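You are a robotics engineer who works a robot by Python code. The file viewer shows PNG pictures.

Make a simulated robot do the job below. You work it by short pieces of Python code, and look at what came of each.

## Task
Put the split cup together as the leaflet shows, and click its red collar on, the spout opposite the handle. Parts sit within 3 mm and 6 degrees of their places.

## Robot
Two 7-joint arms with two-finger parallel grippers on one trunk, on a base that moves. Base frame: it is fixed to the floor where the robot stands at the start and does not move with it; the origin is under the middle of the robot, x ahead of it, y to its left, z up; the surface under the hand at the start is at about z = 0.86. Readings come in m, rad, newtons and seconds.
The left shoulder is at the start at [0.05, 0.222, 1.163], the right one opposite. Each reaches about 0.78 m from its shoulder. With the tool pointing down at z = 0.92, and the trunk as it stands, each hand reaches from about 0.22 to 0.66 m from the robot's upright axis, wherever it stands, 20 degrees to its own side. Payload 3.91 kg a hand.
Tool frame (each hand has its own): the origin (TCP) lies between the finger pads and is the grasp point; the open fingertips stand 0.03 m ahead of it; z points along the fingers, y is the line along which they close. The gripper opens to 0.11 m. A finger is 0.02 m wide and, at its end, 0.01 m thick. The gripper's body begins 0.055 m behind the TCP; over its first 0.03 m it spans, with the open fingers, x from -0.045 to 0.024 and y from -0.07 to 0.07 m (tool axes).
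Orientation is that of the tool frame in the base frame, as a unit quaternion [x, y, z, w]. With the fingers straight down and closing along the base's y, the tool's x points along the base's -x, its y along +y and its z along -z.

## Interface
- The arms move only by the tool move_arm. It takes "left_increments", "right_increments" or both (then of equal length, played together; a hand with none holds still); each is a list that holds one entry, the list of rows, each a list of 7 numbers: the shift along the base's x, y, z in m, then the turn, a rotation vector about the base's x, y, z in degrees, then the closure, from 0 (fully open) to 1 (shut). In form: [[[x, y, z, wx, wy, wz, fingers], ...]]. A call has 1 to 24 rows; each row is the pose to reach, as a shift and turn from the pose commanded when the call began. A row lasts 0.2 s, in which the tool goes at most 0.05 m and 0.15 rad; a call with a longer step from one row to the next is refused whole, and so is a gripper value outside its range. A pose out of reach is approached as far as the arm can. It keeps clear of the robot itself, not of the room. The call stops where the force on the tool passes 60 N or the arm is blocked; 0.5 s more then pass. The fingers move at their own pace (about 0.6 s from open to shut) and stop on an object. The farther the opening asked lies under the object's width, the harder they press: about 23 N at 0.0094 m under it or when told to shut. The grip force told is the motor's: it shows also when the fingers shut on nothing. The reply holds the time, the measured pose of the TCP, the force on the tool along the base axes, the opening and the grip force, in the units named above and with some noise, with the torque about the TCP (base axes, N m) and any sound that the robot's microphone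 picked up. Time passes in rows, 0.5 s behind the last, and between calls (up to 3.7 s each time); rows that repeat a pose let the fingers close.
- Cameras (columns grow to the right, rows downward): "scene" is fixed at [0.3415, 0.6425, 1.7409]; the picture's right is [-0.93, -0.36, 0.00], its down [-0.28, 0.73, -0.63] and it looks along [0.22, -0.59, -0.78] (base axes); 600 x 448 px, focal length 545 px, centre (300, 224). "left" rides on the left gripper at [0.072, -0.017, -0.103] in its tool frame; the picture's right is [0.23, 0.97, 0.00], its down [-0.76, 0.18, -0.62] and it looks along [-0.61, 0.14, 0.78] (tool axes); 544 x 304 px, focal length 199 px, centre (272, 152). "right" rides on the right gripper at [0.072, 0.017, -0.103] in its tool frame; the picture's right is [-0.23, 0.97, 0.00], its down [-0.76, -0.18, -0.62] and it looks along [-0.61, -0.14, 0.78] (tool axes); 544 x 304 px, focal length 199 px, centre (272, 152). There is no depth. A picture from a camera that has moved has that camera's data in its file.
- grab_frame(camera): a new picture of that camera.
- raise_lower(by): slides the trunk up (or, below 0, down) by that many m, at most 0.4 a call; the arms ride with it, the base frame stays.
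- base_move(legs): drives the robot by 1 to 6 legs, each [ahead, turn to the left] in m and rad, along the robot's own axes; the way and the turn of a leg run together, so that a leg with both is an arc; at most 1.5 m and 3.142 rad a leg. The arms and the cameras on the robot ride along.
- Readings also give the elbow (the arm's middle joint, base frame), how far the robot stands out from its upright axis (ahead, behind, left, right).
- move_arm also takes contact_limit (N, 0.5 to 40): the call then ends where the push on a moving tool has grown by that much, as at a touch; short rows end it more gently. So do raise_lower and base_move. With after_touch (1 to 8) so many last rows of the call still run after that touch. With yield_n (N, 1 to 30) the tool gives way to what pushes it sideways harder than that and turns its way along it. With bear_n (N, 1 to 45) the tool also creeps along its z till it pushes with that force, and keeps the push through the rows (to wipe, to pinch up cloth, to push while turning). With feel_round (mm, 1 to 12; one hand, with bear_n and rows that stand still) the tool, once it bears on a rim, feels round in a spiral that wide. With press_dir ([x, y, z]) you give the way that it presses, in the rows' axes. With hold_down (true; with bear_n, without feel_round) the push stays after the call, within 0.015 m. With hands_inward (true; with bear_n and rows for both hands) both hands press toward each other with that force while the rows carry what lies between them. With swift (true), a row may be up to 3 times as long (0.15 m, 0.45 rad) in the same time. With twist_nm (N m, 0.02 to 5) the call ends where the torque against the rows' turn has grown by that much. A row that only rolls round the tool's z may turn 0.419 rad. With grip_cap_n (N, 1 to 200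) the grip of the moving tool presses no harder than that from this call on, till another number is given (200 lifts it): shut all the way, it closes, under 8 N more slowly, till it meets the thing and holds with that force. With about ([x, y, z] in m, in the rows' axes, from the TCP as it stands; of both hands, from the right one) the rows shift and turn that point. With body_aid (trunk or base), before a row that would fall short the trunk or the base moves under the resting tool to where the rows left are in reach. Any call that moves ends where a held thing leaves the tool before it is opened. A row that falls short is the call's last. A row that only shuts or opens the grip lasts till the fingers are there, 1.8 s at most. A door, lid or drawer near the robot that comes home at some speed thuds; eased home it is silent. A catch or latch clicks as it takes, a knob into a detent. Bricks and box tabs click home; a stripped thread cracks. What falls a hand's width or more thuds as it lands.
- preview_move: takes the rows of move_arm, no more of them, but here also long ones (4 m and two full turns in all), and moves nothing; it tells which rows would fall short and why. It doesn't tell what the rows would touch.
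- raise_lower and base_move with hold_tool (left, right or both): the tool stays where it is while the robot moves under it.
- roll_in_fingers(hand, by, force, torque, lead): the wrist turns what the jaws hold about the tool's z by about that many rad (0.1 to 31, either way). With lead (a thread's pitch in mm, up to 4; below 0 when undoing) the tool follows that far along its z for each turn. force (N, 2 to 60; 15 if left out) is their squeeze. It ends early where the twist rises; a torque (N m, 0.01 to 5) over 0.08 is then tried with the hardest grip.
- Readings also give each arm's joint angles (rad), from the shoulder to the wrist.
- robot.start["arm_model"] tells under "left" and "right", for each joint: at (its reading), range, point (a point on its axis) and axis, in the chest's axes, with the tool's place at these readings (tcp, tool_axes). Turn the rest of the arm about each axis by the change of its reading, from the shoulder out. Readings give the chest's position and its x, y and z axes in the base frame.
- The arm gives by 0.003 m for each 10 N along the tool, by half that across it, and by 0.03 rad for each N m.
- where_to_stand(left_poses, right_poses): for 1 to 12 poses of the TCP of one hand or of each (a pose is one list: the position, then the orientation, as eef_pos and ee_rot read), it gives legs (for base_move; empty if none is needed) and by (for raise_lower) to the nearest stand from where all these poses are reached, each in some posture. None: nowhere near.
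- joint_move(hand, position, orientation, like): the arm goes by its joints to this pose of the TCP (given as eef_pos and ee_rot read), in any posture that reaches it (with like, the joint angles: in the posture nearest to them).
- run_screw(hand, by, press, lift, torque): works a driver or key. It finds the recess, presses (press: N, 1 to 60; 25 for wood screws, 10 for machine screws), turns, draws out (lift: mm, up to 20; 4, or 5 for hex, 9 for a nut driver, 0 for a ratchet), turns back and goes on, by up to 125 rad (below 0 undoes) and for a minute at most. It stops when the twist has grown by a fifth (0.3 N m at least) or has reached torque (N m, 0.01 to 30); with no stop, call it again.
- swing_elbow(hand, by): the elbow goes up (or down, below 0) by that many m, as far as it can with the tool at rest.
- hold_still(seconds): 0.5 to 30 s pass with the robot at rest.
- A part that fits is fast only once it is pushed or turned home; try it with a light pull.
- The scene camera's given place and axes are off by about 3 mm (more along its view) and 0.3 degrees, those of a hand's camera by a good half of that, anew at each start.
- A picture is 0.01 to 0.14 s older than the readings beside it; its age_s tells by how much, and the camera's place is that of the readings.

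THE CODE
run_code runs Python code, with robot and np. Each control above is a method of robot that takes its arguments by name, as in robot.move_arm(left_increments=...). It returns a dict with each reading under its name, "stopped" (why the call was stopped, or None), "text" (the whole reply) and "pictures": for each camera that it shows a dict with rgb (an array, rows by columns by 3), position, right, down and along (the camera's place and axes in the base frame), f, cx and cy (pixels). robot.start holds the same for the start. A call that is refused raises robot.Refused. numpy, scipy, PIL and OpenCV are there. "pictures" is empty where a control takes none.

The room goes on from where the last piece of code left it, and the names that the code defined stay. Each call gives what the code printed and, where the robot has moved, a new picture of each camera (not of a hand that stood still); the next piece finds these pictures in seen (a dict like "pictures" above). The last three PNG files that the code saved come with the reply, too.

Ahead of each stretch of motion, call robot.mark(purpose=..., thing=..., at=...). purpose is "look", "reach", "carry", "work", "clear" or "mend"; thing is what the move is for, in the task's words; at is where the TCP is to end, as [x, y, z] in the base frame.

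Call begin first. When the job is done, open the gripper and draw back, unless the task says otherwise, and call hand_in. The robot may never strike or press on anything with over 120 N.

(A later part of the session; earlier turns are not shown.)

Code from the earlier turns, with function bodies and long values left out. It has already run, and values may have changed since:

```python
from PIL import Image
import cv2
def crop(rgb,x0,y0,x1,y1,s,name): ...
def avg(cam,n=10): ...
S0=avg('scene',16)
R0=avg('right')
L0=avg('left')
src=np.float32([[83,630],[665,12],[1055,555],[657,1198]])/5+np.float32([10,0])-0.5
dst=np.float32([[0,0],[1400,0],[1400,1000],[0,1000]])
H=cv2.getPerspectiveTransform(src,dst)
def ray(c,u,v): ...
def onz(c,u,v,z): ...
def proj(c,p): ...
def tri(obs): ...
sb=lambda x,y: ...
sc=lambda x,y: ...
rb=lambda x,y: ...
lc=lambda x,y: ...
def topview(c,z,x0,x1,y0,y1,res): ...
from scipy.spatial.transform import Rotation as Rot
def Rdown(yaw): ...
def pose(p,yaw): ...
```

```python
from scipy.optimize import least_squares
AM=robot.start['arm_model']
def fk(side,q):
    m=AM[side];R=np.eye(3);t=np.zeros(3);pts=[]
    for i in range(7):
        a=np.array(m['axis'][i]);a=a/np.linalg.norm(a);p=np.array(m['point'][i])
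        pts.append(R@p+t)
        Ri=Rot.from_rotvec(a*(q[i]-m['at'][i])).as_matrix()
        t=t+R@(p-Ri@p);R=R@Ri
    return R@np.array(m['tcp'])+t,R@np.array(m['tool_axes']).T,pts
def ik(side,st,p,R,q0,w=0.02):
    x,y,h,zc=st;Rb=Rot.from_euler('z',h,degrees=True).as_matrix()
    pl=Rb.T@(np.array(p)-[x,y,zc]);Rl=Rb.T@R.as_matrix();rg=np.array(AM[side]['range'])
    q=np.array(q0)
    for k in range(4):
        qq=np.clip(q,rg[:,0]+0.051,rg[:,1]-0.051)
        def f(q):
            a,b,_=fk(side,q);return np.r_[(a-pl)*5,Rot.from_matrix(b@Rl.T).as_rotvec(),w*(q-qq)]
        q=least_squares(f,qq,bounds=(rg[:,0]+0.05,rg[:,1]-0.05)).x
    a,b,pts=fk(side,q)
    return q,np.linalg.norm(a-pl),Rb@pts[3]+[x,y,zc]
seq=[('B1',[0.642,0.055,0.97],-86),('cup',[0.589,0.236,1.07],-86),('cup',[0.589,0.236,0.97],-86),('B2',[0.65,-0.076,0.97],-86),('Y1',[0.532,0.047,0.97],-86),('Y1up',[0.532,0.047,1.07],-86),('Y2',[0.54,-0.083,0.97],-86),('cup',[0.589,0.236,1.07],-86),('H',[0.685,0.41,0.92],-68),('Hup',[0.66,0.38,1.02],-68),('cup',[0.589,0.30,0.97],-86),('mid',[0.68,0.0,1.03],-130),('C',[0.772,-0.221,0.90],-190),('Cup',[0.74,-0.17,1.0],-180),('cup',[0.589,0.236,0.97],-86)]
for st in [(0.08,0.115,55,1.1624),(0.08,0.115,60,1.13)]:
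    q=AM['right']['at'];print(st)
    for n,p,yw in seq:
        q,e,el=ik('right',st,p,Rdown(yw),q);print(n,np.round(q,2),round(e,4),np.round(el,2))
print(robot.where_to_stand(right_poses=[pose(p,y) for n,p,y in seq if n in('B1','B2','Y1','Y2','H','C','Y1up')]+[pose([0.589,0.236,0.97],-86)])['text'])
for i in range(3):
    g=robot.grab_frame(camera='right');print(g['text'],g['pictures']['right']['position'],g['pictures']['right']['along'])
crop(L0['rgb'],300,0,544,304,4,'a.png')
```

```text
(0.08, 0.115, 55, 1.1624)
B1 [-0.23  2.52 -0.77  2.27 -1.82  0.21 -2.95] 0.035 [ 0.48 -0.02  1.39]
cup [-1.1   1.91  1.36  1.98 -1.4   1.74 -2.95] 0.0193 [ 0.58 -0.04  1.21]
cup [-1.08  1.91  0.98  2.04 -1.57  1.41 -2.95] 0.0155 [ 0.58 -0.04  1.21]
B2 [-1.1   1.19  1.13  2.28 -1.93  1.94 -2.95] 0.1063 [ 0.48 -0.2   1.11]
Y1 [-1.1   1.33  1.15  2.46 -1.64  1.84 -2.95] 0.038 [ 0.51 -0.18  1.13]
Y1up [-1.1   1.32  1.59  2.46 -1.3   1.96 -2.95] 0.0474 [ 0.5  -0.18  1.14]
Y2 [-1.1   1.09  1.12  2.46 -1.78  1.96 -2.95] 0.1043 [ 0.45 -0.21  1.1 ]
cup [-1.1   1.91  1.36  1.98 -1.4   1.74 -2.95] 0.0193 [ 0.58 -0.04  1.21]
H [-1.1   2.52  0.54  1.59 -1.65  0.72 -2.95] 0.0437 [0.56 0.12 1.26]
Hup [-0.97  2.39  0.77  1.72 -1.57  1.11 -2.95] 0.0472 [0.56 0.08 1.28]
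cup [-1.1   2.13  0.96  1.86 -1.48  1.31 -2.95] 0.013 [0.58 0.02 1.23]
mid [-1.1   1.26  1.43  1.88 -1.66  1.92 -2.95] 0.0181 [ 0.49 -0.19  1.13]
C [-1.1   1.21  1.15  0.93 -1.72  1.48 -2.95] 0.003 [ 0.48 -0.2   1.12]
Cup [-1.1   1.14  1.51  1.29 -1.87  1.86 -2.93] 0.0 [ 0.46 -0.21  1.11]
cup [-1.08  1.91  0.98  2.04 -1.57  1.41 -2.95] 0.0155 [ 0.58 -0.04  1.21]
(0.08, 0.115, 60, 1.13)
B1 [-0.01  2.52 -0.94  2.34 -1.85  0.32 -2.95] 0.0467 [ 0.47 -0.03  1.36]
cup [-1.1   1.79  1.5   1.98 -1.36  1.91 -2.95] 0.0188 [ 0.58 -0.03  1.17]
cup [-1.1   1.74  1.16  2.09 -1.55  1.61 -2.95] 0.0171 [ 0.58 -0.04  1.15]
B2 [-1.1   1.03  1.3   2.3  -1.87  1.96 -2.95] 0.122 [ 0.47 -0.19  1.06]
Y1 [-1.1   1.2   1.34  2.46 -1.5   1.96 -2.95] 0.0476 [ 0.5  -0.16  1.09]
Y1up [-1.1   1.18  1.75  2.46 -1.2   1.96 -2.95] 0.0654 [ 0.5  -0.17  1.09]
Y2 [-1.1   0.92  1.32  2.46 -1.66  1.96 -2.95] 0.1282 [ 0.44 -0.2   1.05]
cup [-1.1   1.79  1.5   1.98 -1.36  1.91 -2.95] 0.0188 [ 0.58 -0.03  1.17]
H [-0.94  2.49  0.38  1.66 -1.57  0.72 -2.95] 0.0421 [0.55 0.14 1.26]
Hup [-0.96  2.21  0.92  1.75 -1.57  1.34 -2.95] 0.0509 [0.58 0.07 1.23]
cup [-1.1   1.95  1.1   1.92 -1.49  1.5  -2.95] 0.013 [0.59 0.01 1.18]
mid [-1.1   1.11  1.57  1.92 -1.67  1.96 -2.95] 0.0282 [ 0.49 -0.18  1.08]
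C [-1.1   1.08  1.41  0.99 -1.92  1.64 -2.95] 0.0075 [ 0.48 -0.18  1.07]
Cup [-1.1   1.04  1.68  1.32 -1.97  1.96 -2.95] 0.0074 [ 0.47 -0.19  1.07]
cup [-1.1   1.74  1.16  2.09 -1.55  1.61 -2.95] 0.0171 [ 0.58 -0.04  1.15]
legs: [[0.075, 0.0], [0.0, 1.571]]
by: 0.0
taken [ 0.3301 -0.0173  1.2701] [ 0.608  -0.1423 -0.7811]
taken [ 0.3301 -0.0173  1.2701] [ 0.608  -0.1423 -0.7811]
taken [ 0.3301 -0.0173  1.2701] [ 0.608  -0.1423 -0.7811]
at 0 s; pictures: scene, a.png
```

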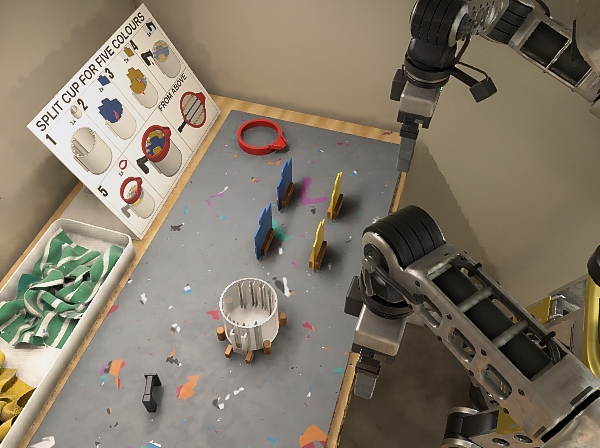

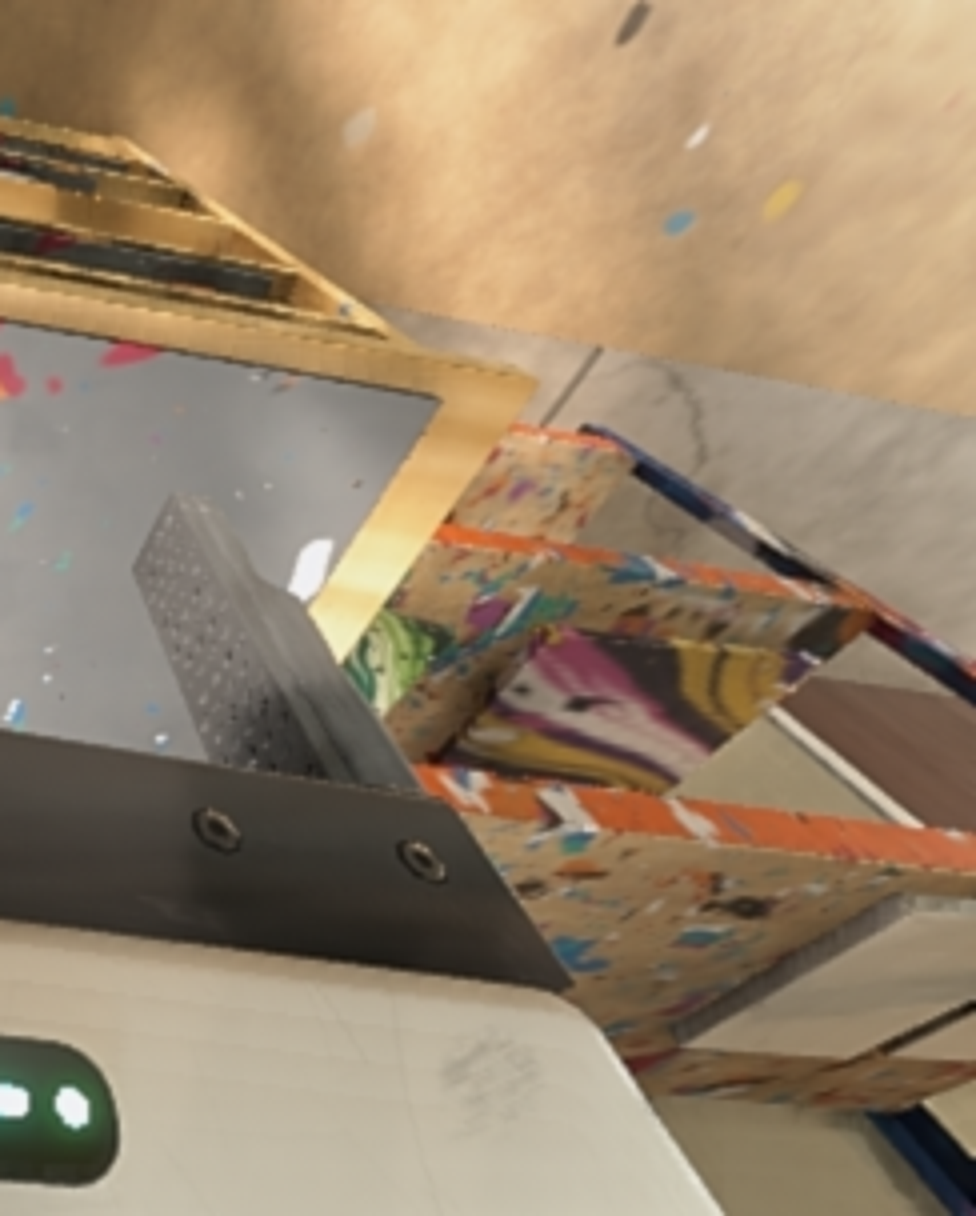

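```python
seq=[('B1up',[0.642,0.055,1.07],94),('B1',[0.642,0.055,0.97],94),('B1up',[0.642,0.055,1.07],94),('cup',[0.589,0.236,1.07],94),('cup',[0.589,0.236,0.97],94),('B2up',[0.65,-0.076,1.07],94),('B2',[0.65,-0.076,0.97],94),('cup',[0.589,0.236,1.07],94),('Y1',[0.532,0.047,0.97],94),('Y1up',[0.532,0.047,1.07],94),('Y2',[0.54,-0.083,0.97],94),('Y2',[0.54,-0.083,1.08],94),('cup',[0.589,0.236,1.07],94),('H',[0.685,0.41,0.92],112),('Hup',[0.68,0.40,1.02],112),('cup',[0.589,0.30,0.97],94),('mid',[0.68,0.0,1.03],40),('C',[0.772,-0.221,0.90],-17),('Cup',[0.76,-0.2,1.0],-17),('cup',[0.589,0.236,0.97],94)]
p0=np.array(robot.start['right_eef_pos']);r0=Rot.from_quat(robot.start['right_ee_rot'])
for st in [(0.08,0.115,55,1.1624),(0.075,0.105,62,1.1624)]:
    q=AM['right']['at'];print(st)
    Rb=Rot.from_euler('z',st[2],degrees=True);rows=[]
    for n,p,yw in seq:
        q,e,el=ik('right',st,p,Rdown(yw),q);print(n,np.round(q,2),round(e,4),np.round(el,2))
        pl=Rb.inv().apply(np.array(p)-[st[0],st[1],0])
        rows.append([*map(float,pl-p0),0,0,float(yw-st[2]-180),0.5])
    try: print(robot.preview_move(right_increments=[rows])['text'])
    except robot.Refused as e:
        print(e)
        for part in (rows[:13],rows[:1]+rows[12:]): print(robot.preview_move(right_increments=[part])['text'])
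```

```text
(0.08, 0.115, 55, 1.1624)
B1up [ 1.75  1.79 -1.38  1.93 -1.47  1.93 -0.53] 0.0 [ 0.51 -0.18  1.16]
B1 [ 1.64  1.86 -1.63  1.99 -1.59  1.58 -0.55] 0.0 [ 0.49 -0.19  1.16]
B1up [ 1.77  1.79 -1.39  1.93 -1.48  1.93 -0.52] 0.0 [ 0.51 -0.18  1.16]
cup [ 1.73  1.26 -1.43  1.89 -1.43  1.83 -0.03] 0.0 [ 0.58 -0.04  1.18]
cup [ 1.55  1.3  -1.55  1.94 -1.58  1.57 -0.04] 0.0 [ 0.58 -0.05  1.16]
B2up [ 1.65  2.1  -1.28  1.84 -1.51  1.93 -0.94] 0.0 [ 0.43 -0.23  1.16]
B2 [ 1.66  2.17 -1.61  1.9  -1.61  1.61 -0.96] 0.0 [ 0.41 -0.24  1.15]
cup [ 1.82  1.26 -1.54  1.89 -1.41  1.8  -0.04] 0.0 [ 0.58 -0.04  1.19]
Y1 [ 1.72  2.06 -1.69  2.43 -1.6   1.64 -0.31] 0.0 [ 0.44 -0.23  1.14]
Y1up [ 1.79  1.96 -1.31  2.36 -1.29  1.96 -0.24] 0.0 [ 0.47 -0.21  1.15]
Y2 [ 1.75  2.51 -1.62  2.31 -1.64  1.71 -0.88] 0.0 [ 0.32 -0.27  1.12]
Y2 [ 1.64  2.41 -1.16  2.23 -1.32  1.96 -0.82] 0.0 [ 0.35 -0.26  1.16]
cup [ 1.61  1.25 -1.29  1.89 -1.45  1.87 -0.03] 0.0 [ 0.58 -0.04  1.17]
H [ 1.43  0.6  -1.46  0.84 -1.68  1.51 -0.76] 0.0 [0.56 0.15 1.13]
Hup [ 1.6   0.66 -1.43  0.94 -1.65  1.71 -0.71] 0.0 [0.57 0.14 1.17]
cup [ 1.47  1.08 -1.45  1.76 -1.61  1.61 -0.  ] 0.0 [0.59 0.01 1.15]
mid [ 1.56  1.91 -1.37  1.8  -1.52  1.75  0.16] 0.0 [ 0.48 -0.2   1.17]
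C [ 1.6   1.85 -1.9   0.88 -1.38  1.33  0.26] 0.0 [ 0.49 -0.19  1.15]
Cup [ 1.51  1.94 -1.45  1.08 -1.58  1.64  0.39] 0.0 [ 0.47 -0.21  1.17]
cup [ 1.48  1.3  -1.47  1.94 -1.59  1.59 -0.04] 0.0 [ 0.58 -0.05  1.16]
row 20 goes too far
every row is in reach
every row is in reach
(0.075, 0.105, 62, 1.1624)
B1up [ 1.75  1.96 -1.35  1.95 -1.49  1.96 -0.56] 0.0 [ 0.5  -0.17  1.15]
B1 [ 1.69  2.04 -1.65  2.01 -1.61  1.62 -0.58] 0.0 [ 0.48 -0.19  1.15]
B1up [ 1.75  1.96 -1.35  1.95 -1.49  1.96 -0.56] 0.0 [ 0.5  -0.17  1.15]
cup [ 1.71  1.43 -1.39  1.94 -1.43  1.86 -0.03] 0.0 [ 0.58 -0.04  1.17]
cup [ 1.53  1.48 -1.54  2.   -1.58  1.57 -0.04] 0.0 [ 0.58 -0.05  1.16]
B2up [ 1.61  2.27 -1.25  1.83 -1.5   1.91 -0.99] 0.0 [ 0.42 -0.22  1.16]
B2 [ 1.67  2.34 -1.6   1.89 -1.62  1.64 -1.  ] 0.0 [ 0.41 -0.23  1.14]
cup [ 1.82  1.43 -1.5   1.94 -1.42  1.85 -0.03] 0.0 [ 0.58 -0.04  1.18]
Y1 [ 1.74  2.26 -1.67  2.45 -1.62  1.68 -0.37] 0.0 [ 0.43 -0.22  1.13]
Y1up [ 1.73  2.15 -1.23  2.37 -1.28  1.96 -0.3 ] 0.0 [ 0.45 -0.21  1.15]
Y2 [ 1.41  2.52 -1.57  2.23 -1.52  1.52 -0.85] 0.0217 [ 0.36 -0.24  1.2 ]
Y2 [ 1.59  2.52 -1.15  2.19 -1.32  1.96 -0.84] 0.0144 [ 0.35 -0.25  1.17]
cup [ 1.57  1.43 -1.24  1.94 -1.45  1.88 -0.03] 0.0 [ 0.58 -0.04  1.17]
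H [ 1.39  0.8  -1.42  0.97 -1.69  1.52 -0.71] 0.0 [0.57 0.14 1.13]
Hup [ 1.57  0.85 -1.38  1.05 -1.67  1.73 -0.67] 0.0 [0.58 0.13 1.17]
cup [ 1.44  1.26 -1.42  1.83 -1.6   1.6   0.01] 0.0 [0.59 0.01 1.15]
mid [ 1.52  2.08 -1.36  1.81 -1.51  1.73  0.12] 0.0 [ 0.47 -0.19  1.17]
C [ 1.74  2.01 -1.89  0.84 -1.51  1.4   0.22] 0.0 [ 0.49 -0.18  1.14]
Cup [ 1.54  2.08 -1.46  1.05 -1.6   1.65  0.35] 0.0 [ 0.47 -0.19  1.17]
cup [ 1.5   1.48 -1.5   2.   -1.58  1.57 -0.04] 0.0 [ 0.58 -0.05  1.16]
row 20 goes too far
right hand would fall short: row 11, 12 (row 11: joint 2, 6 at its end (1 is at the shoulder); short by 0.046 m and 0.0 rad; another posture of the arm reaches the last pose; with body_aid the robot looks for a place from which the rows are in reach)
every row is in reach
at 0 s; pictures: scene
```

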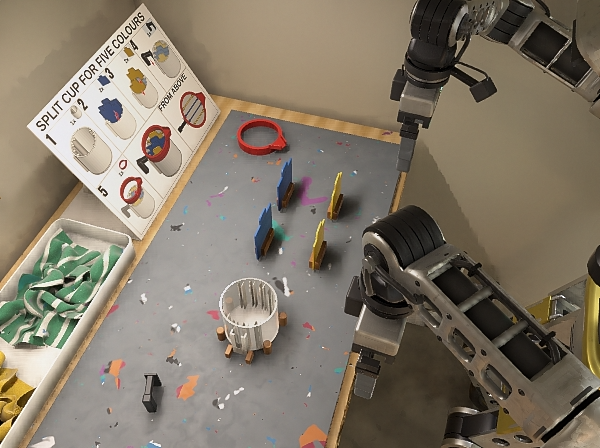

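```python
robot.mark(purpose='reach',thing='blue divider',at=[0.348,0.418,1.166])
r=robot.base_move(legs=[[0.0,0.942],[0.139,0.0]])
print(r['text'])
```

```text
t: 4.0
left_eef_pos: [0.0316, 0.5879, 1.1362]
left_ee_rot: [-0.457, 0.89, 0.001, 0.0]
left_wrist_force: [0.3, 0.2, -0.1]
left_torque: [-0.01, 0.01, 0.0]
left_gripper_width: 0.1097
left_gripper_force: 0.0
left_joint angles: [-0.29, 2.121, 0.572, 1.951, 2.142, -1.573, 0.62]
left_elbow: [-0.2353, 0.4789, 1.3161]
right_eef_pos: [0.3433, 0.4184, 1.1658]
right_ee_rot: [-0.456, 0.89, 0.0, 0.001]
right_wrist_force: [-0.3, 0.1, 0.0]
right_torque: [-0.01, 0.02, 0.0]
right_gripper_width: 0.1099
right_gripper_force: 0.0
right_joint angles: [1.836, 0.297, -1.26, 1.569, -1.299, 1.948, -1.778]
right_elbow: [0.5072, 0.2074, 1.2454]
trunk travel left (down, up): [-0.405, 0.078]
robot x, y, heading: [0.0753, 0.1109, 0.945]
stands out: [0.447, 0.293, 0.544, 0.357]
chest position: [0.081, 0.1118, 1.1629]
chest axes: [[0.5835, 0.8121, -0.0005], [-0.8121, 0.5835, 0.0], [0.0003, 0.0005, 1.0]]
at 4 s; pictures: scene, right, left
```

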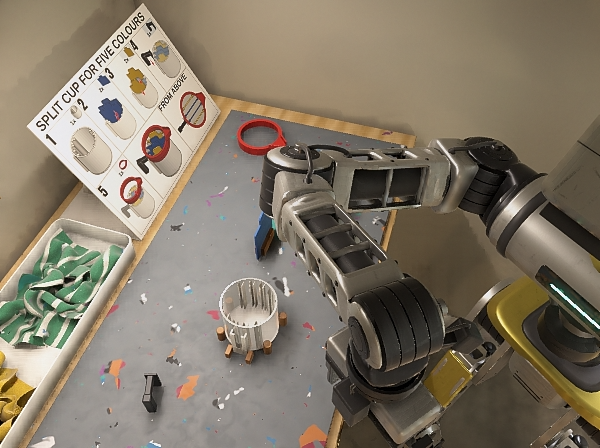

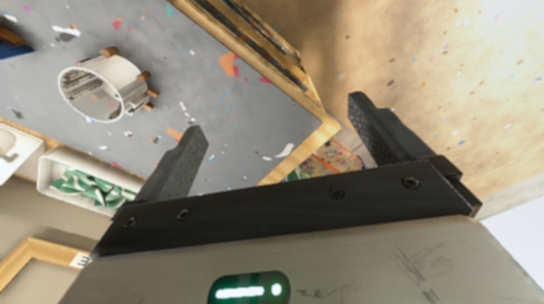

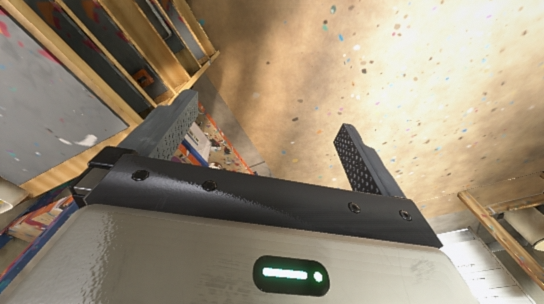

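```python
R1=avg('right');S1=avg('scene');L1=avg('left')
VIEWS={'R0':R0,'R1':R1}
LOG=[('R0',robot.start,None),('R1',r,None)]
cmd={'p':np.array([0.3438,0.4179,1.166]),'R':Rdown(234.28),'g':0.0}
def W(w): return float(np.clip(1-w/0.11,0,1))
def plan(wps,R=None,g=None,v=0.04,w=0.135,n=None,gspan=(0,1),rspan=(0,1),blend=0.03):
    P=np.vstack([cmd['p']]+[np.array(p,float) for p in wps])
    # round the corners
    Q=[P[0]]
    for i in range(1,len(P)-1):
        a,b,c=P[i-1],P[i],P[i+1];la=np.linalg.norm(a-b);lc_=np.linalg.norm(c-b)
        A=b+(a-b)*min(blend/la,0.5);C=b+(c-b)*min(blend/lc_,0.5)
        for t in np.linspace(0,1,9):Q.append((1-t)**2*A+2*t*(1-t)*b+t*t*C)
    Q.append(P[-1]);Q=np.array(Q);s=np.r_[0,np.cumsum(np.linalg.norm(np.diff(Q,axis=0),axis=1)+1e-9)]
    rv=np.zeros(3) if R is None else (R*cmd['R'].inv()).as_rotvec()
    g=cmd['g'] if g is None else g
    N=n or 1
    while True:
        wt=np.minimum(np.minimum(np.arange(1,N+1),np.arange(N,0,-1))/2.5,1);u=np.cumsum(wt)/wt.sum()
        ur=np.clip((u-rspan[0])/(rspan[1]-rspan[0]),0,1)
        if n or (np.diff(np.r_[0,u]).max()*s[-1]<=v and np.diff(np.r_[0,ur]).max()*np.linalg.norm(rv)<=w):break
        N+=1
    rows=[]
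    for a,b in zip(u,ur):
        p=np.array([np.interp(a*s[-1],s,Q[:,k]) for k in range(3)])
        ug=np.clip((a-gspan[0])/(gspan[1]-gspan[0]),0,1)
        rows.append([float(x) for x in [*(p-cmd['p']),*np.degrees(rv*b),np.clip(cmd['g']+(g-cmd['g'])*ug,0,1)]])
    return rows
def fkw(r):
    a,b,_=fk('right',r['right_joint angles']);C=np.array(r['chest axes']).T
    return C@a+r['chest position'],Rot.from_matrix(C@b)
def run(rows,**kw):
    global r
    r=robot.move_arm(right_increments=[rows],**kw)
    l=rows[-1]
    cmd['p']=cmd['p']+l[:3];cmd['R']=Rot.from_rotvec(np.radians(l[3:6]))*cmd['R'];cmd['g']=l[6]
    fp,fR=fkw(r)
    print('rows',len(rows),'t',r['t'],'stopped',r['stopped'],'\n cmd',cmd['p'],'meas',r['right_eef_pos'],'fk',fp,'\n rot err',np.degrees((Rot.from_quat(r['right_ee_rot'])*cmd['R'].inv()).as_rotvec()).round(2),np.degrees((fR*cmd['R'].inv()).as_rotvec()).round(2),'F',r['right_wrist_force'],'T',r['right_torque'],'w',r['right_gripper_width'],r['right_gripper_force'],'\n q',r['right_joint angles'],'elbow',r['right_elbow'],'chest',r['chest position'])
    for ln in r['text'].splitlines():
        if not ln.startswith(('t:','left_','right_eef','right_ee_','right_wrist_force:','right_torque:','right_gripper','right_joint','right_elbow','trunk','robot x','stands','chest')):print(' >>',ln)
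    if r['stopped']: cmd['p']=np.array(r['right_eef_pos'])
    return r
def view(name):
    VIEWS[name]=avg('right');LOG.append((name,r,dict(cmd)));return VIEWS[name]
robot.mark(purpose='reach',thing='blue divider',at=[0.575,0.245,1.02])
rows=plan([[0.575,0.245,1.02]],Rdown(93.6))
pv=robot.preview_move(right_increments=[rows])['text'];print(pv)
if pv.startswith('every'):
    run(rows);R2=view('R2');crop(R2['rgb'],160,0,380,170,6,'a.png')
```

```text
every row is in reach
rows 20 t 8.4 stopped None 
 cmd [0.575 0.245 1.02 ] meas [0.5749, 0.2435, 1.0192] fk [0.5753 0.2438 1.0192] 
 rot err [ 0.    0.   -0.11] [ 0.04 -0.03 -0.18] F [0.9, 0.1, -0.9] T [0.03, 0.03, -0.04] w 0.1099 0.0 
 q [1.874, 1.23, -1.772, 1.944, -1.447, 1.613, 0.024] elbow [0.5804, -0.0404, 1.1953] chest [0.0811, 0.1119, 1.163]
 >> right joints allow a turn about the tool's z of: [2.967, -2.967]
at 8 s; pictures: scene, right, a.png
```

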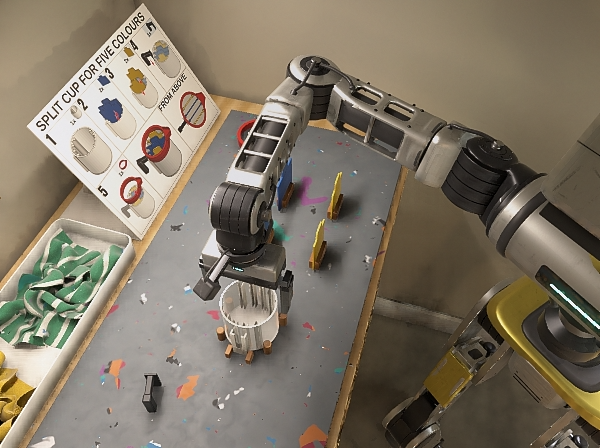

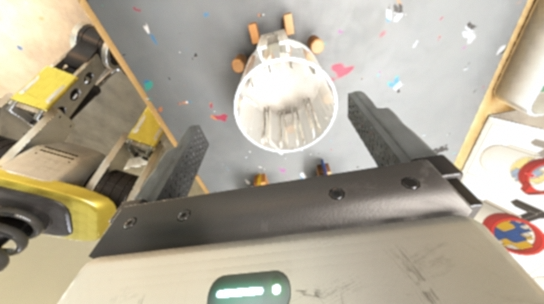

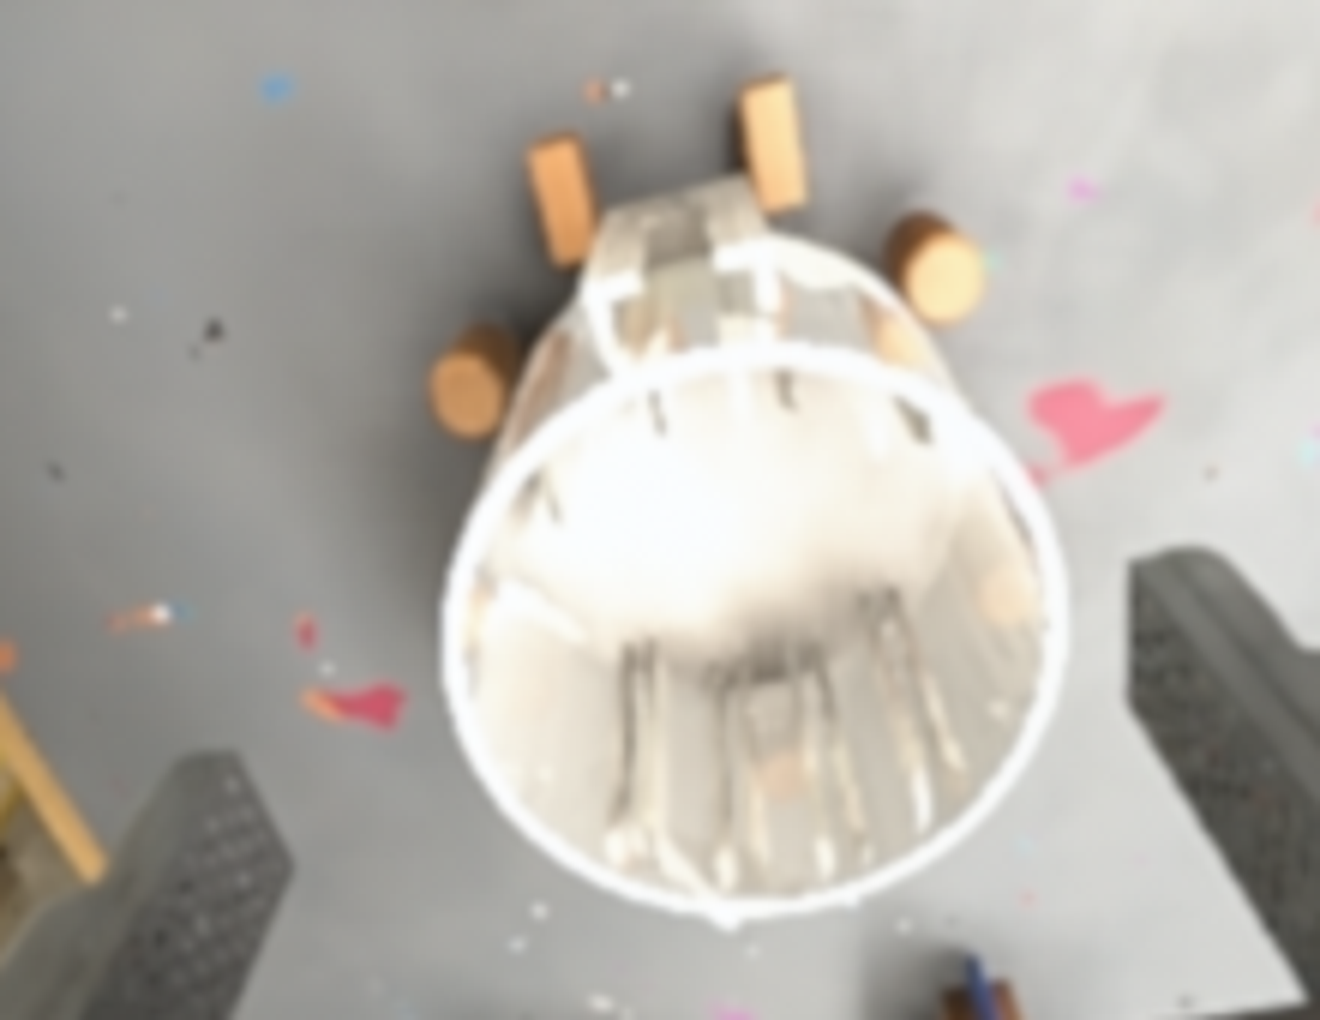

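```python
from scipy import ndimage as ndi
for n,rr,c in LOG:
    v=VIEWS[n];fp,fR=fkw(rr);eR=Rot.from_quat(rr['right_ee_rot'])
    C=Rot.from_matrix(np.stack([v['right'],v['down'],v['along']],1))
    print(n,'eef',eR.inv().apply(v['position']-rr['right_eef_pos']),np.degrees((eR.inv()*C).as_rotvec()),'fk',fR.inv().apply(v['position']-fp),np.degrees((fR.inv()*C).as_rotvec()))
X0,X1,Y0,Y1,RES=0.38,0.86,-0.33,0.55,0.0005
ZM=0.861
def tv(c,z=None): return topview(c,ZM if z is None else z,X0,X1,Y0,Y1,RES).astype(np.float32)
TS=tv(S0)
med=cv2.medianBlur(TS.astype(np.uint8),61).astype(np.float32)
df=np.linalg.norm(cv2.GaussianBlur(TS-med,(0,0),2),axis=2)
lab,nl=ndi.label(df>28)
spots=[]
for i,sl in enumerate(ndi.find_objects(lab)):
    h=sl[0].stop-sl[0].start;w=sl[1].stop-sl[1].start
    a,b=(sl[0].stop+sl[0].start)//2,(sl[1].stop+sl[1].start)//2
    m=med[a,b]
    if 5<max(h,w)<100 and np.ptp(m)<16 and 85<m.mean()<175 and df[sl].max()>40:
        p=[X1-(a+.5)*RES,Y1-(b+.5)*RES,ZM];u=proj(S0,p)
        if 5<u[0]<595 and u[1]<440 and p[0]>0.43-0.06*p[1] and not(0.52<p[0]<0.68 and 0.13<p[1]<0.31):spots.append((a,b,h//2+9,w//2+9))
print(len(spots))
def match(c,thr=0.88):
    T=tv(c);out={}
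    for i,(a,b,h,w) in enumerate(spots):
        p=np.array([X1-(a+.5)*RES,Y1-(b+.5)*RES,ZM]);u=proj(c,p);m=18
        if (p-c['position'])@c['along']<0.05 or not(6<u[0]<538 and 6<u[1]<298):continue
        if a-h-m<0 or b-w-m<0 or a+h+m+1>T.shape[0] or b+w+m+1>T.shape[1]:continue
        J=np.linalg.svd(np.stack([proj(c,p+[RES,0,0])-u,proj(c,p+[0,RES,0])-u]))[1]
        sg=np.sqrt(max((0.9/np.sqrt(J.prod()))**2-4,1))
        t=cv2.GaussianBlur(TS[a-h-m:a+h+m+1,b-w-m:b+w+m+1],(0,0),sg)[m:-m,m:-m]
        cc=cv2.matchTemplate(T[a-h-m:a+h+m+1,b-w-m:b+w+m+1],t,cv2.TM_CCOEFF_NORMED)
        k,l=np.unravel_index(cc.argmax(),cc.shape)
        if cc.max()<thr or min(k,l)==0 or max(k,l)==2*m:continue
        dk=0.5*(cc[k-1,l]-cc[k+1,l])/(cc[k-1,l]-2*cc[k,l]+cc[k+1,l]);dl=0.5*(cc[k,l-1]-cc[k,l+1])/(cc[k,l-1]-2*cc[k,l]+cc[k,l+1])
        out[i]=proj(c,p-np.array([k+dk-m,l+dl-m,0])*RES)
    return out
SP=np.array([[X1-(a+.5)*RES,Y1-(b+.5)*RES,ZM] for a,b,h,w in spots]);SU=proj(S0,SP)
M={n:match(v) for n,v in {**VIEWS,'L0':L0}.items()}
print({n:len(m) for n,m in M.items()})
def corr(c,d):
    C=np.stack([c['right'],c['down'],c['along']],1);C=Rot.from_matrix(C).as_matrix();o=dict(c);o['position']=c['position']+C@d[:3]
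    C=C@Rot.from_rotvec(d[3:6]).as_matrix();o['right'],o['down'],o['along']=C.T;return o
def onzv(c,uv,z):
    d=c['along']+np.outer((uv[:,0]-c['cx'])/c['f'],c['right'])+np.outer((uv[:,1]-c['cy'])/c['f'],c['down'])
    return c['position']+d*((z-c['position'][2])/d[:,2])[:,None]
def bundle():
    global CAL,CV
    names=[n for n in VIEWS if n in M]
    sig=np.r_[[.002,.002,.004,.004,.004,.004],[.0012]*3+[.0025]*3,[.0012]*3+[.0025]*3,0.005,([.0004]*3+[.0008]*3)*len(names)]
    def cams(x):
        d=x*sig;o={'S0':corr(S0,d[:6]),'L0':corr(L0,d[6:12])}
        for i,n in enumerate(names):o[n]=corr(VIEWS[n],d[12:18]+d[19+6*i:25+6*i])
        return o,ZM+d[18]
    def res(x):
        o,z=cams(x);P=onzv(o['S0'],SU,z)
        # each spot: weighted mean of its places in all views
        acc=P[:,:2]/0.0005**2;wt=np.full(len(P),1/0.0005**2);Q={}
        for n in names+['L0']:
            if not M[n]:continue
            ii=np.array(list(M[n]));q=onzv(o[n],np.array(list(M[n].values())),z)
            dd=np.linalg.norm(q-o[n]['position'],axis=1);s=0.0002+dd**2/(o[n]['position'][2]-z)*0.0007
            acc[ii]+=q[:,:2]/s[:,None]**2;wt[ii]+=1/s**2;Q[n]=(ii,q,s)
        mean=acc/wt[:,None];out={'S0':((P[:,:2]-mean)/0.0005).ravel()}
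        for n,(ii,q,s) in Q.items():out[n]=((q[:,:2]-mean[ii])/s[:,None]).ravel()
        return out
    def f(x):
        e=np.concatenate(list(res(x).values()));e=np.sign(e)*np.sqrt(4*np.log1p(e*e/4));return np.r_[e,x]
    s=least_squares(f,np.zeros(len(sig)));d=s.x*sig;sd=np.sqrt(np.diag(np.linalg.inv(s.jac.T@s.jac)))*sig
    CV,z=cams(s.x);CAL={'S':d[:6],'R':d[12:18],'z':z}
    print('S',d[:6],'\nL',d[6:12],'\nR',d[12:18],'+-',sd[12:18],'z',z,sd[18]);print({n:round(float(np.median(abs(e))),2) for n,e in res(s.x).items()})
    print(d[19:].reshape(-1,6))
bundle()
```

```text
R0 eef [ 0.0719  0.0181 -0.1036] [-27.4105 -34.6574  98.4547] fk [ 0.0711  0.0184 -0.1039] [-27.3611 -34.6625  98.7396]
R1 eef [ 0.0715  0.0162 -0.1035] [-27.374  -34.3786  98.756 ] fk [ 0.0714  0.0173 -0.1034] [-27.4004 -34.5369  98.8095]
R2 eef [ 0.0741  0.0165 -0.1034] [-27.3461 -34.4777  98.781 ] fk [ 0.074   0.0161 -0.1034] [-27.3738 -34.5055  98.6993]
82
{'R0': 25, 'R1': 24, 'R2': 13, 'L0': 20}
S [0.0018 0.0003 0.0001 0.003  0.002  0.0014] 
L [ 0.0004  0.0001 -0.0016  0.0008 -0.0013 -0.0011] 
R [ 0.0004 -0.002   0.0004  0.0041  0.0011 -0.0039] +- [0.0005 0.0007 0.0008 0.0013 0.0011 0.0011] z 0.8668017372273935 0.001035845143887929
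{'S0': 0.03, 'R0': 0.25, 'R1': 0.14, 'R2': 0.21, 'L0': 0.25}
[[-0.0001 -0.0005  0.0002  0.0009 -0.0002 -0.0002]
 [-0.0001  0.0002 -0.     -0.0002  0.0001 -0.0005]
 [ 0.0002  0.0001 -0.0002 -0.0003  0.0002  0.0003]]
at 8 s; pictures: none, as the robot has not moved
```

```python
print(r['pictures'].keys())
if 'right' in r['pictures']: print(r['pictures']['right']['position'],r['pictures']['right']['along'])
print(R2['position'],R2['along']);print(seen['right']['position'],seen['right']['along'])
for i in range(2):
    h=robot.hold_still(seconds=0.5);g=robot.grab_frame(camera='right')['pictures']['right']
    print(h['t'],h['right_eef_pos'],h['right_ee_rot'],fkw(h)[0],h['right_joint angles'],h['chest position'],h['chest axes'][0],g['position'],g['along'],h['right_wrist_force'])
R2b=avg('right')
a=R2['rgb'][:150,120:440].mean(2);b=R2b['rgb'][:150,120:440].mean(2)
print(cv2.phaseCorrelate(a,b),a.mean(),b.mean())
crop(R2b['rgb'],160,0,380,170,6,'a.png')
```

```text
dict_keys([])
[0.5869 0.3185 1.1226] [-0.1045 -0.6134 -0.7829]
[0.5869 0.3185 1.1226] [-0.1045 -0.6134 -0.7829]
8.9 [0.5747, 0.2436, 1.0194] [0.685, 0.729, 0.0, 0.0] [0.5753 0.2435 1.0192] [1.874, 1.23, -1.772, 1.944, -1.447, 1.614, 0.023] [0.0811, 0.1119, 1.163] [0.5835, 0.8121, 0.0] [0.5865 0.3187 1.1227] [-0.103  -0.6138 -0.7827] [0.1, 0.7, -0.6]
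9.4 [0.5746, 0.2437, 1.0195] [0.685, 0.729, 0.0, 0.0] [0.5752 0.2438 1.0192] [1.874, 1.229, -1.772, 1.944, -1.447, 1.614, 0.023] [0.0811, 0.1119, 1.163] [0.5835, 0.8121, 0.0] [0.587  0.3186 1.1235] [-0.1052 -0.6137 -0.7825] [0.9, 0.2, 0.2]
((0.17014815373170222, 0.14182962924635945), 1.024548714370499) 176.60629305555554 174.57985833333333
at 9 s; pictures: scene, a.png
```

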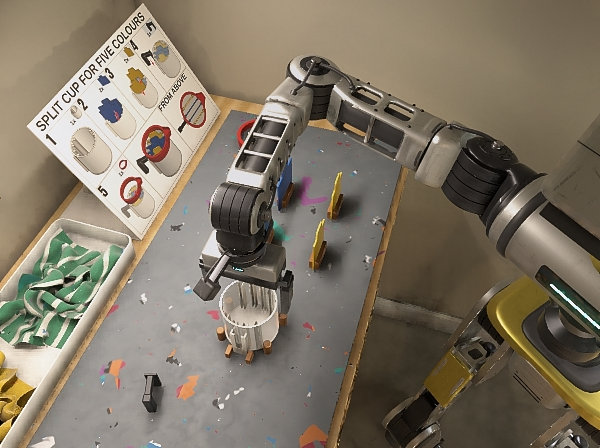

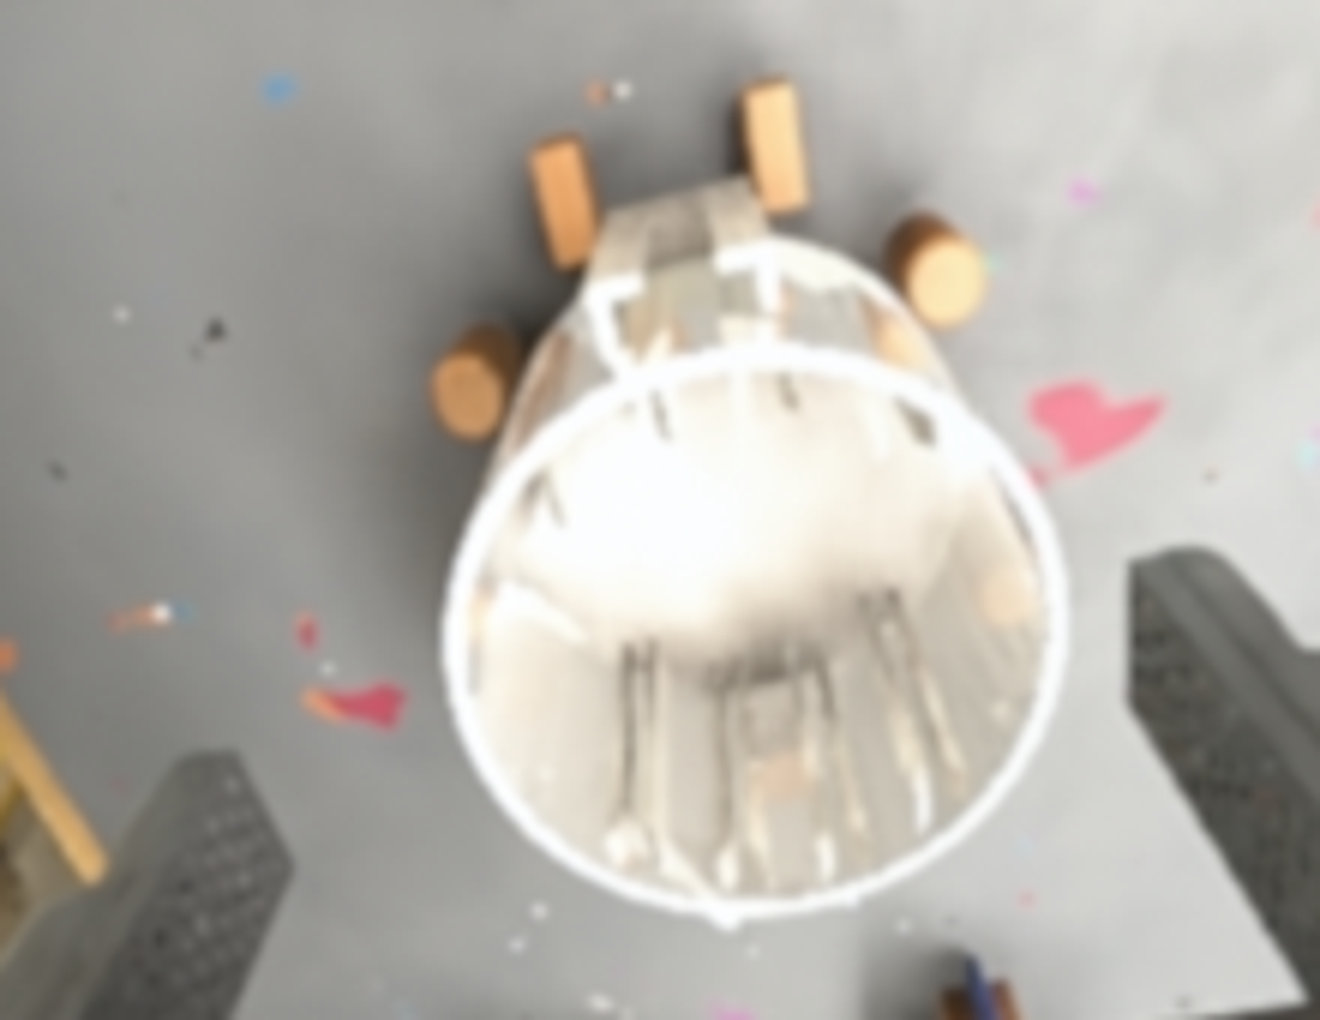

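```python
MR=Rot.from_rotvec(np.radians([-27.38,-34.55,98.75]));MP=np.array([0.0723,0.0169,-0.1035])
def toolcam(p,R):
    C=(R*MR).as_matrix();return dict(position=np.array(p)+R.apply(MP),right=C[:,0],down=C[:,1],along=C[:,2],f=198.6,cx=272.,cy=152.)
TC0=toolcam([0,0,0],Rot.identity());TC=corr(TC0,CAL['R'])
for u in [(238,752),(293,865),(1130,562),(1128,700)]:
    print(onz(TC0,160+u[0]/6,u[1]/6,0.03),onz(TC,160+u[0]/6,u[1]/6,0.03))
def sample(c,P):
    uv=proj(c,P)-0.5
    return np.stack([ndi.map_coordinates(c['rgb'][...,k],[uv[...,1],uv[...,0]],order=3,mode='nearest') for k in range(3)],-1)
def rim(c,z,cen,r0=0.047,dr=0.005,fn=lambda a:a.min(-1),edge=False):
    cen=np.array(cen,float)
    for it in range(3):
        th=np.radians(np.arange(0,360,4));rs=np.arange(r0-dr,r0+dr,0.0001)
        P=np.stack([cen[0]+np.outer(np.cos(th),rs),cen[1]+np.outer(np.sin(th),rs),np.full((len(th),len(rs)),z)],-1)
        I=fn(sample(c,P))
        I=-ndi.gaussian_filter1d(I,4,axis=1,order=1) if edge else ndi.gaussian_filter1d(I,6,axis=1)
        pts=P[np.arange(len(th)),I.argmax(1),:2]
        s=least_squares(lambda x:np.linalg.norm(pts-x[:2],axis=1)-x[2],[*cen,r0],loss='cauchy',f_scale=0.0003)
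        cen,r0=s.x[:2],s.x[2];dr=0.003
    return s.x,np.median(abs(s.fun)).round(5)
for z in (0.945,0.95,0.955):
    for n in ('S0','R1','R2'):print(z,n,*rim(CV[n],z,[0.587,0.237]),*rim(CV[n],z,[0.587,0.237],0.048,edge=True))
def grid(c,z,cx,cy,h,res=0.0002,step=0.01):
    im=topview(c,z,cx-h,cx+h,cy-h,cy+h,res).copy();o=im.copy()
    for x in np.arange(np.ceil((cx-h)/step)*step,cx+h,step):
        k=int(round((cx+h-x)/res-.5));cv2.line(o,(0,k),(9999,k),(0,160,255),1);cv2.putText(im,'%.3f'%x,(0,k),0,0.4,(255,0,0))
    for y in np.arange(np.ceil((cy-h)/step)*step,cy+h,step):
        k=int(round((cy+h-y)/res-.5));cv2.line(o,(k,0),(k,9999),(0,160,255),1);cv2.putText(im,'%.2f'%y,(k,10),0,0.4,(255,0,0))
    n=int(round(2*h/res));return cv2.addWeighted(im,0.75,o,0.25,0)[:n,:n]
def gam(c,g): o=dict(c);o['rgb']=255*(c['rgb']/255)**g;return o
Image.fromarray(np.vstack([np.hstack([grid(c,z,0.587,0.245,0.07) for c in (CV['S0'],gam(CV['R2'],3))]) for z in (0.94,0.868)])).save('a.png')
crop(S0['rgb'],212,272,292,368,14,'b.png')
crop(R1['rgb'],50,40,170,130,10,'c.png')
```

```text
[ 0.0073 -0.056   0.03  ] [ 0.0096 -0.0542  0.03  ]
[-0.0112 -0.0567  0.03  ] [-0.0086 -0.0547  0.03  ]
[0.0072 0.0562 0.03  ] [0.01   0.0566 0.03  ]
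[-0.0111  0.0561  0.03  ] [-0.0081  0.0565  0.03  ]
0.945 S0 [0.5885 0.2289 0.047 ] 0.00021 [0.5876 0.2341 0.048 ] 0.00151
0.945 R1 [0.5927 0.2295 0.0477] 0.00022 [0.5873 0.2362 0.0417] 0.00144
0.945 R2 [0.5861 0.2288 0.0484] 0.00012 [0.5853 0.234  0.0477] 0.00177
0.95 S0 [0.5868 0.2315 0.0467] 0.00021 [0.5867 0.2316 0.0482] 0.00019
0.95 R1 [0.5879 0.2317 0.047 ] 0.00021 [0.588  0.2318 0.0489] 0.00029
0.95 R2 [0.5862 0.2314 0.0471] 0.0001 [0.5857 0.2364 0.0461] 0.00167
0.955 S0 [0.5853 0.234  0.0464] 0.0002 [0.5852 0.2342 0.0479] 0.00019
0.955 R1 [0.5832 0.2339 0.0463] 0.00021 [0.5833 0.234  0.0482] 0.00028
0.955 R2 [0.5862 0.234  0.0457] 0.0001 [0.5859 0.234  0.0476] 0.0001
at 9 s; pictures: a.png, b.png, c.png
```

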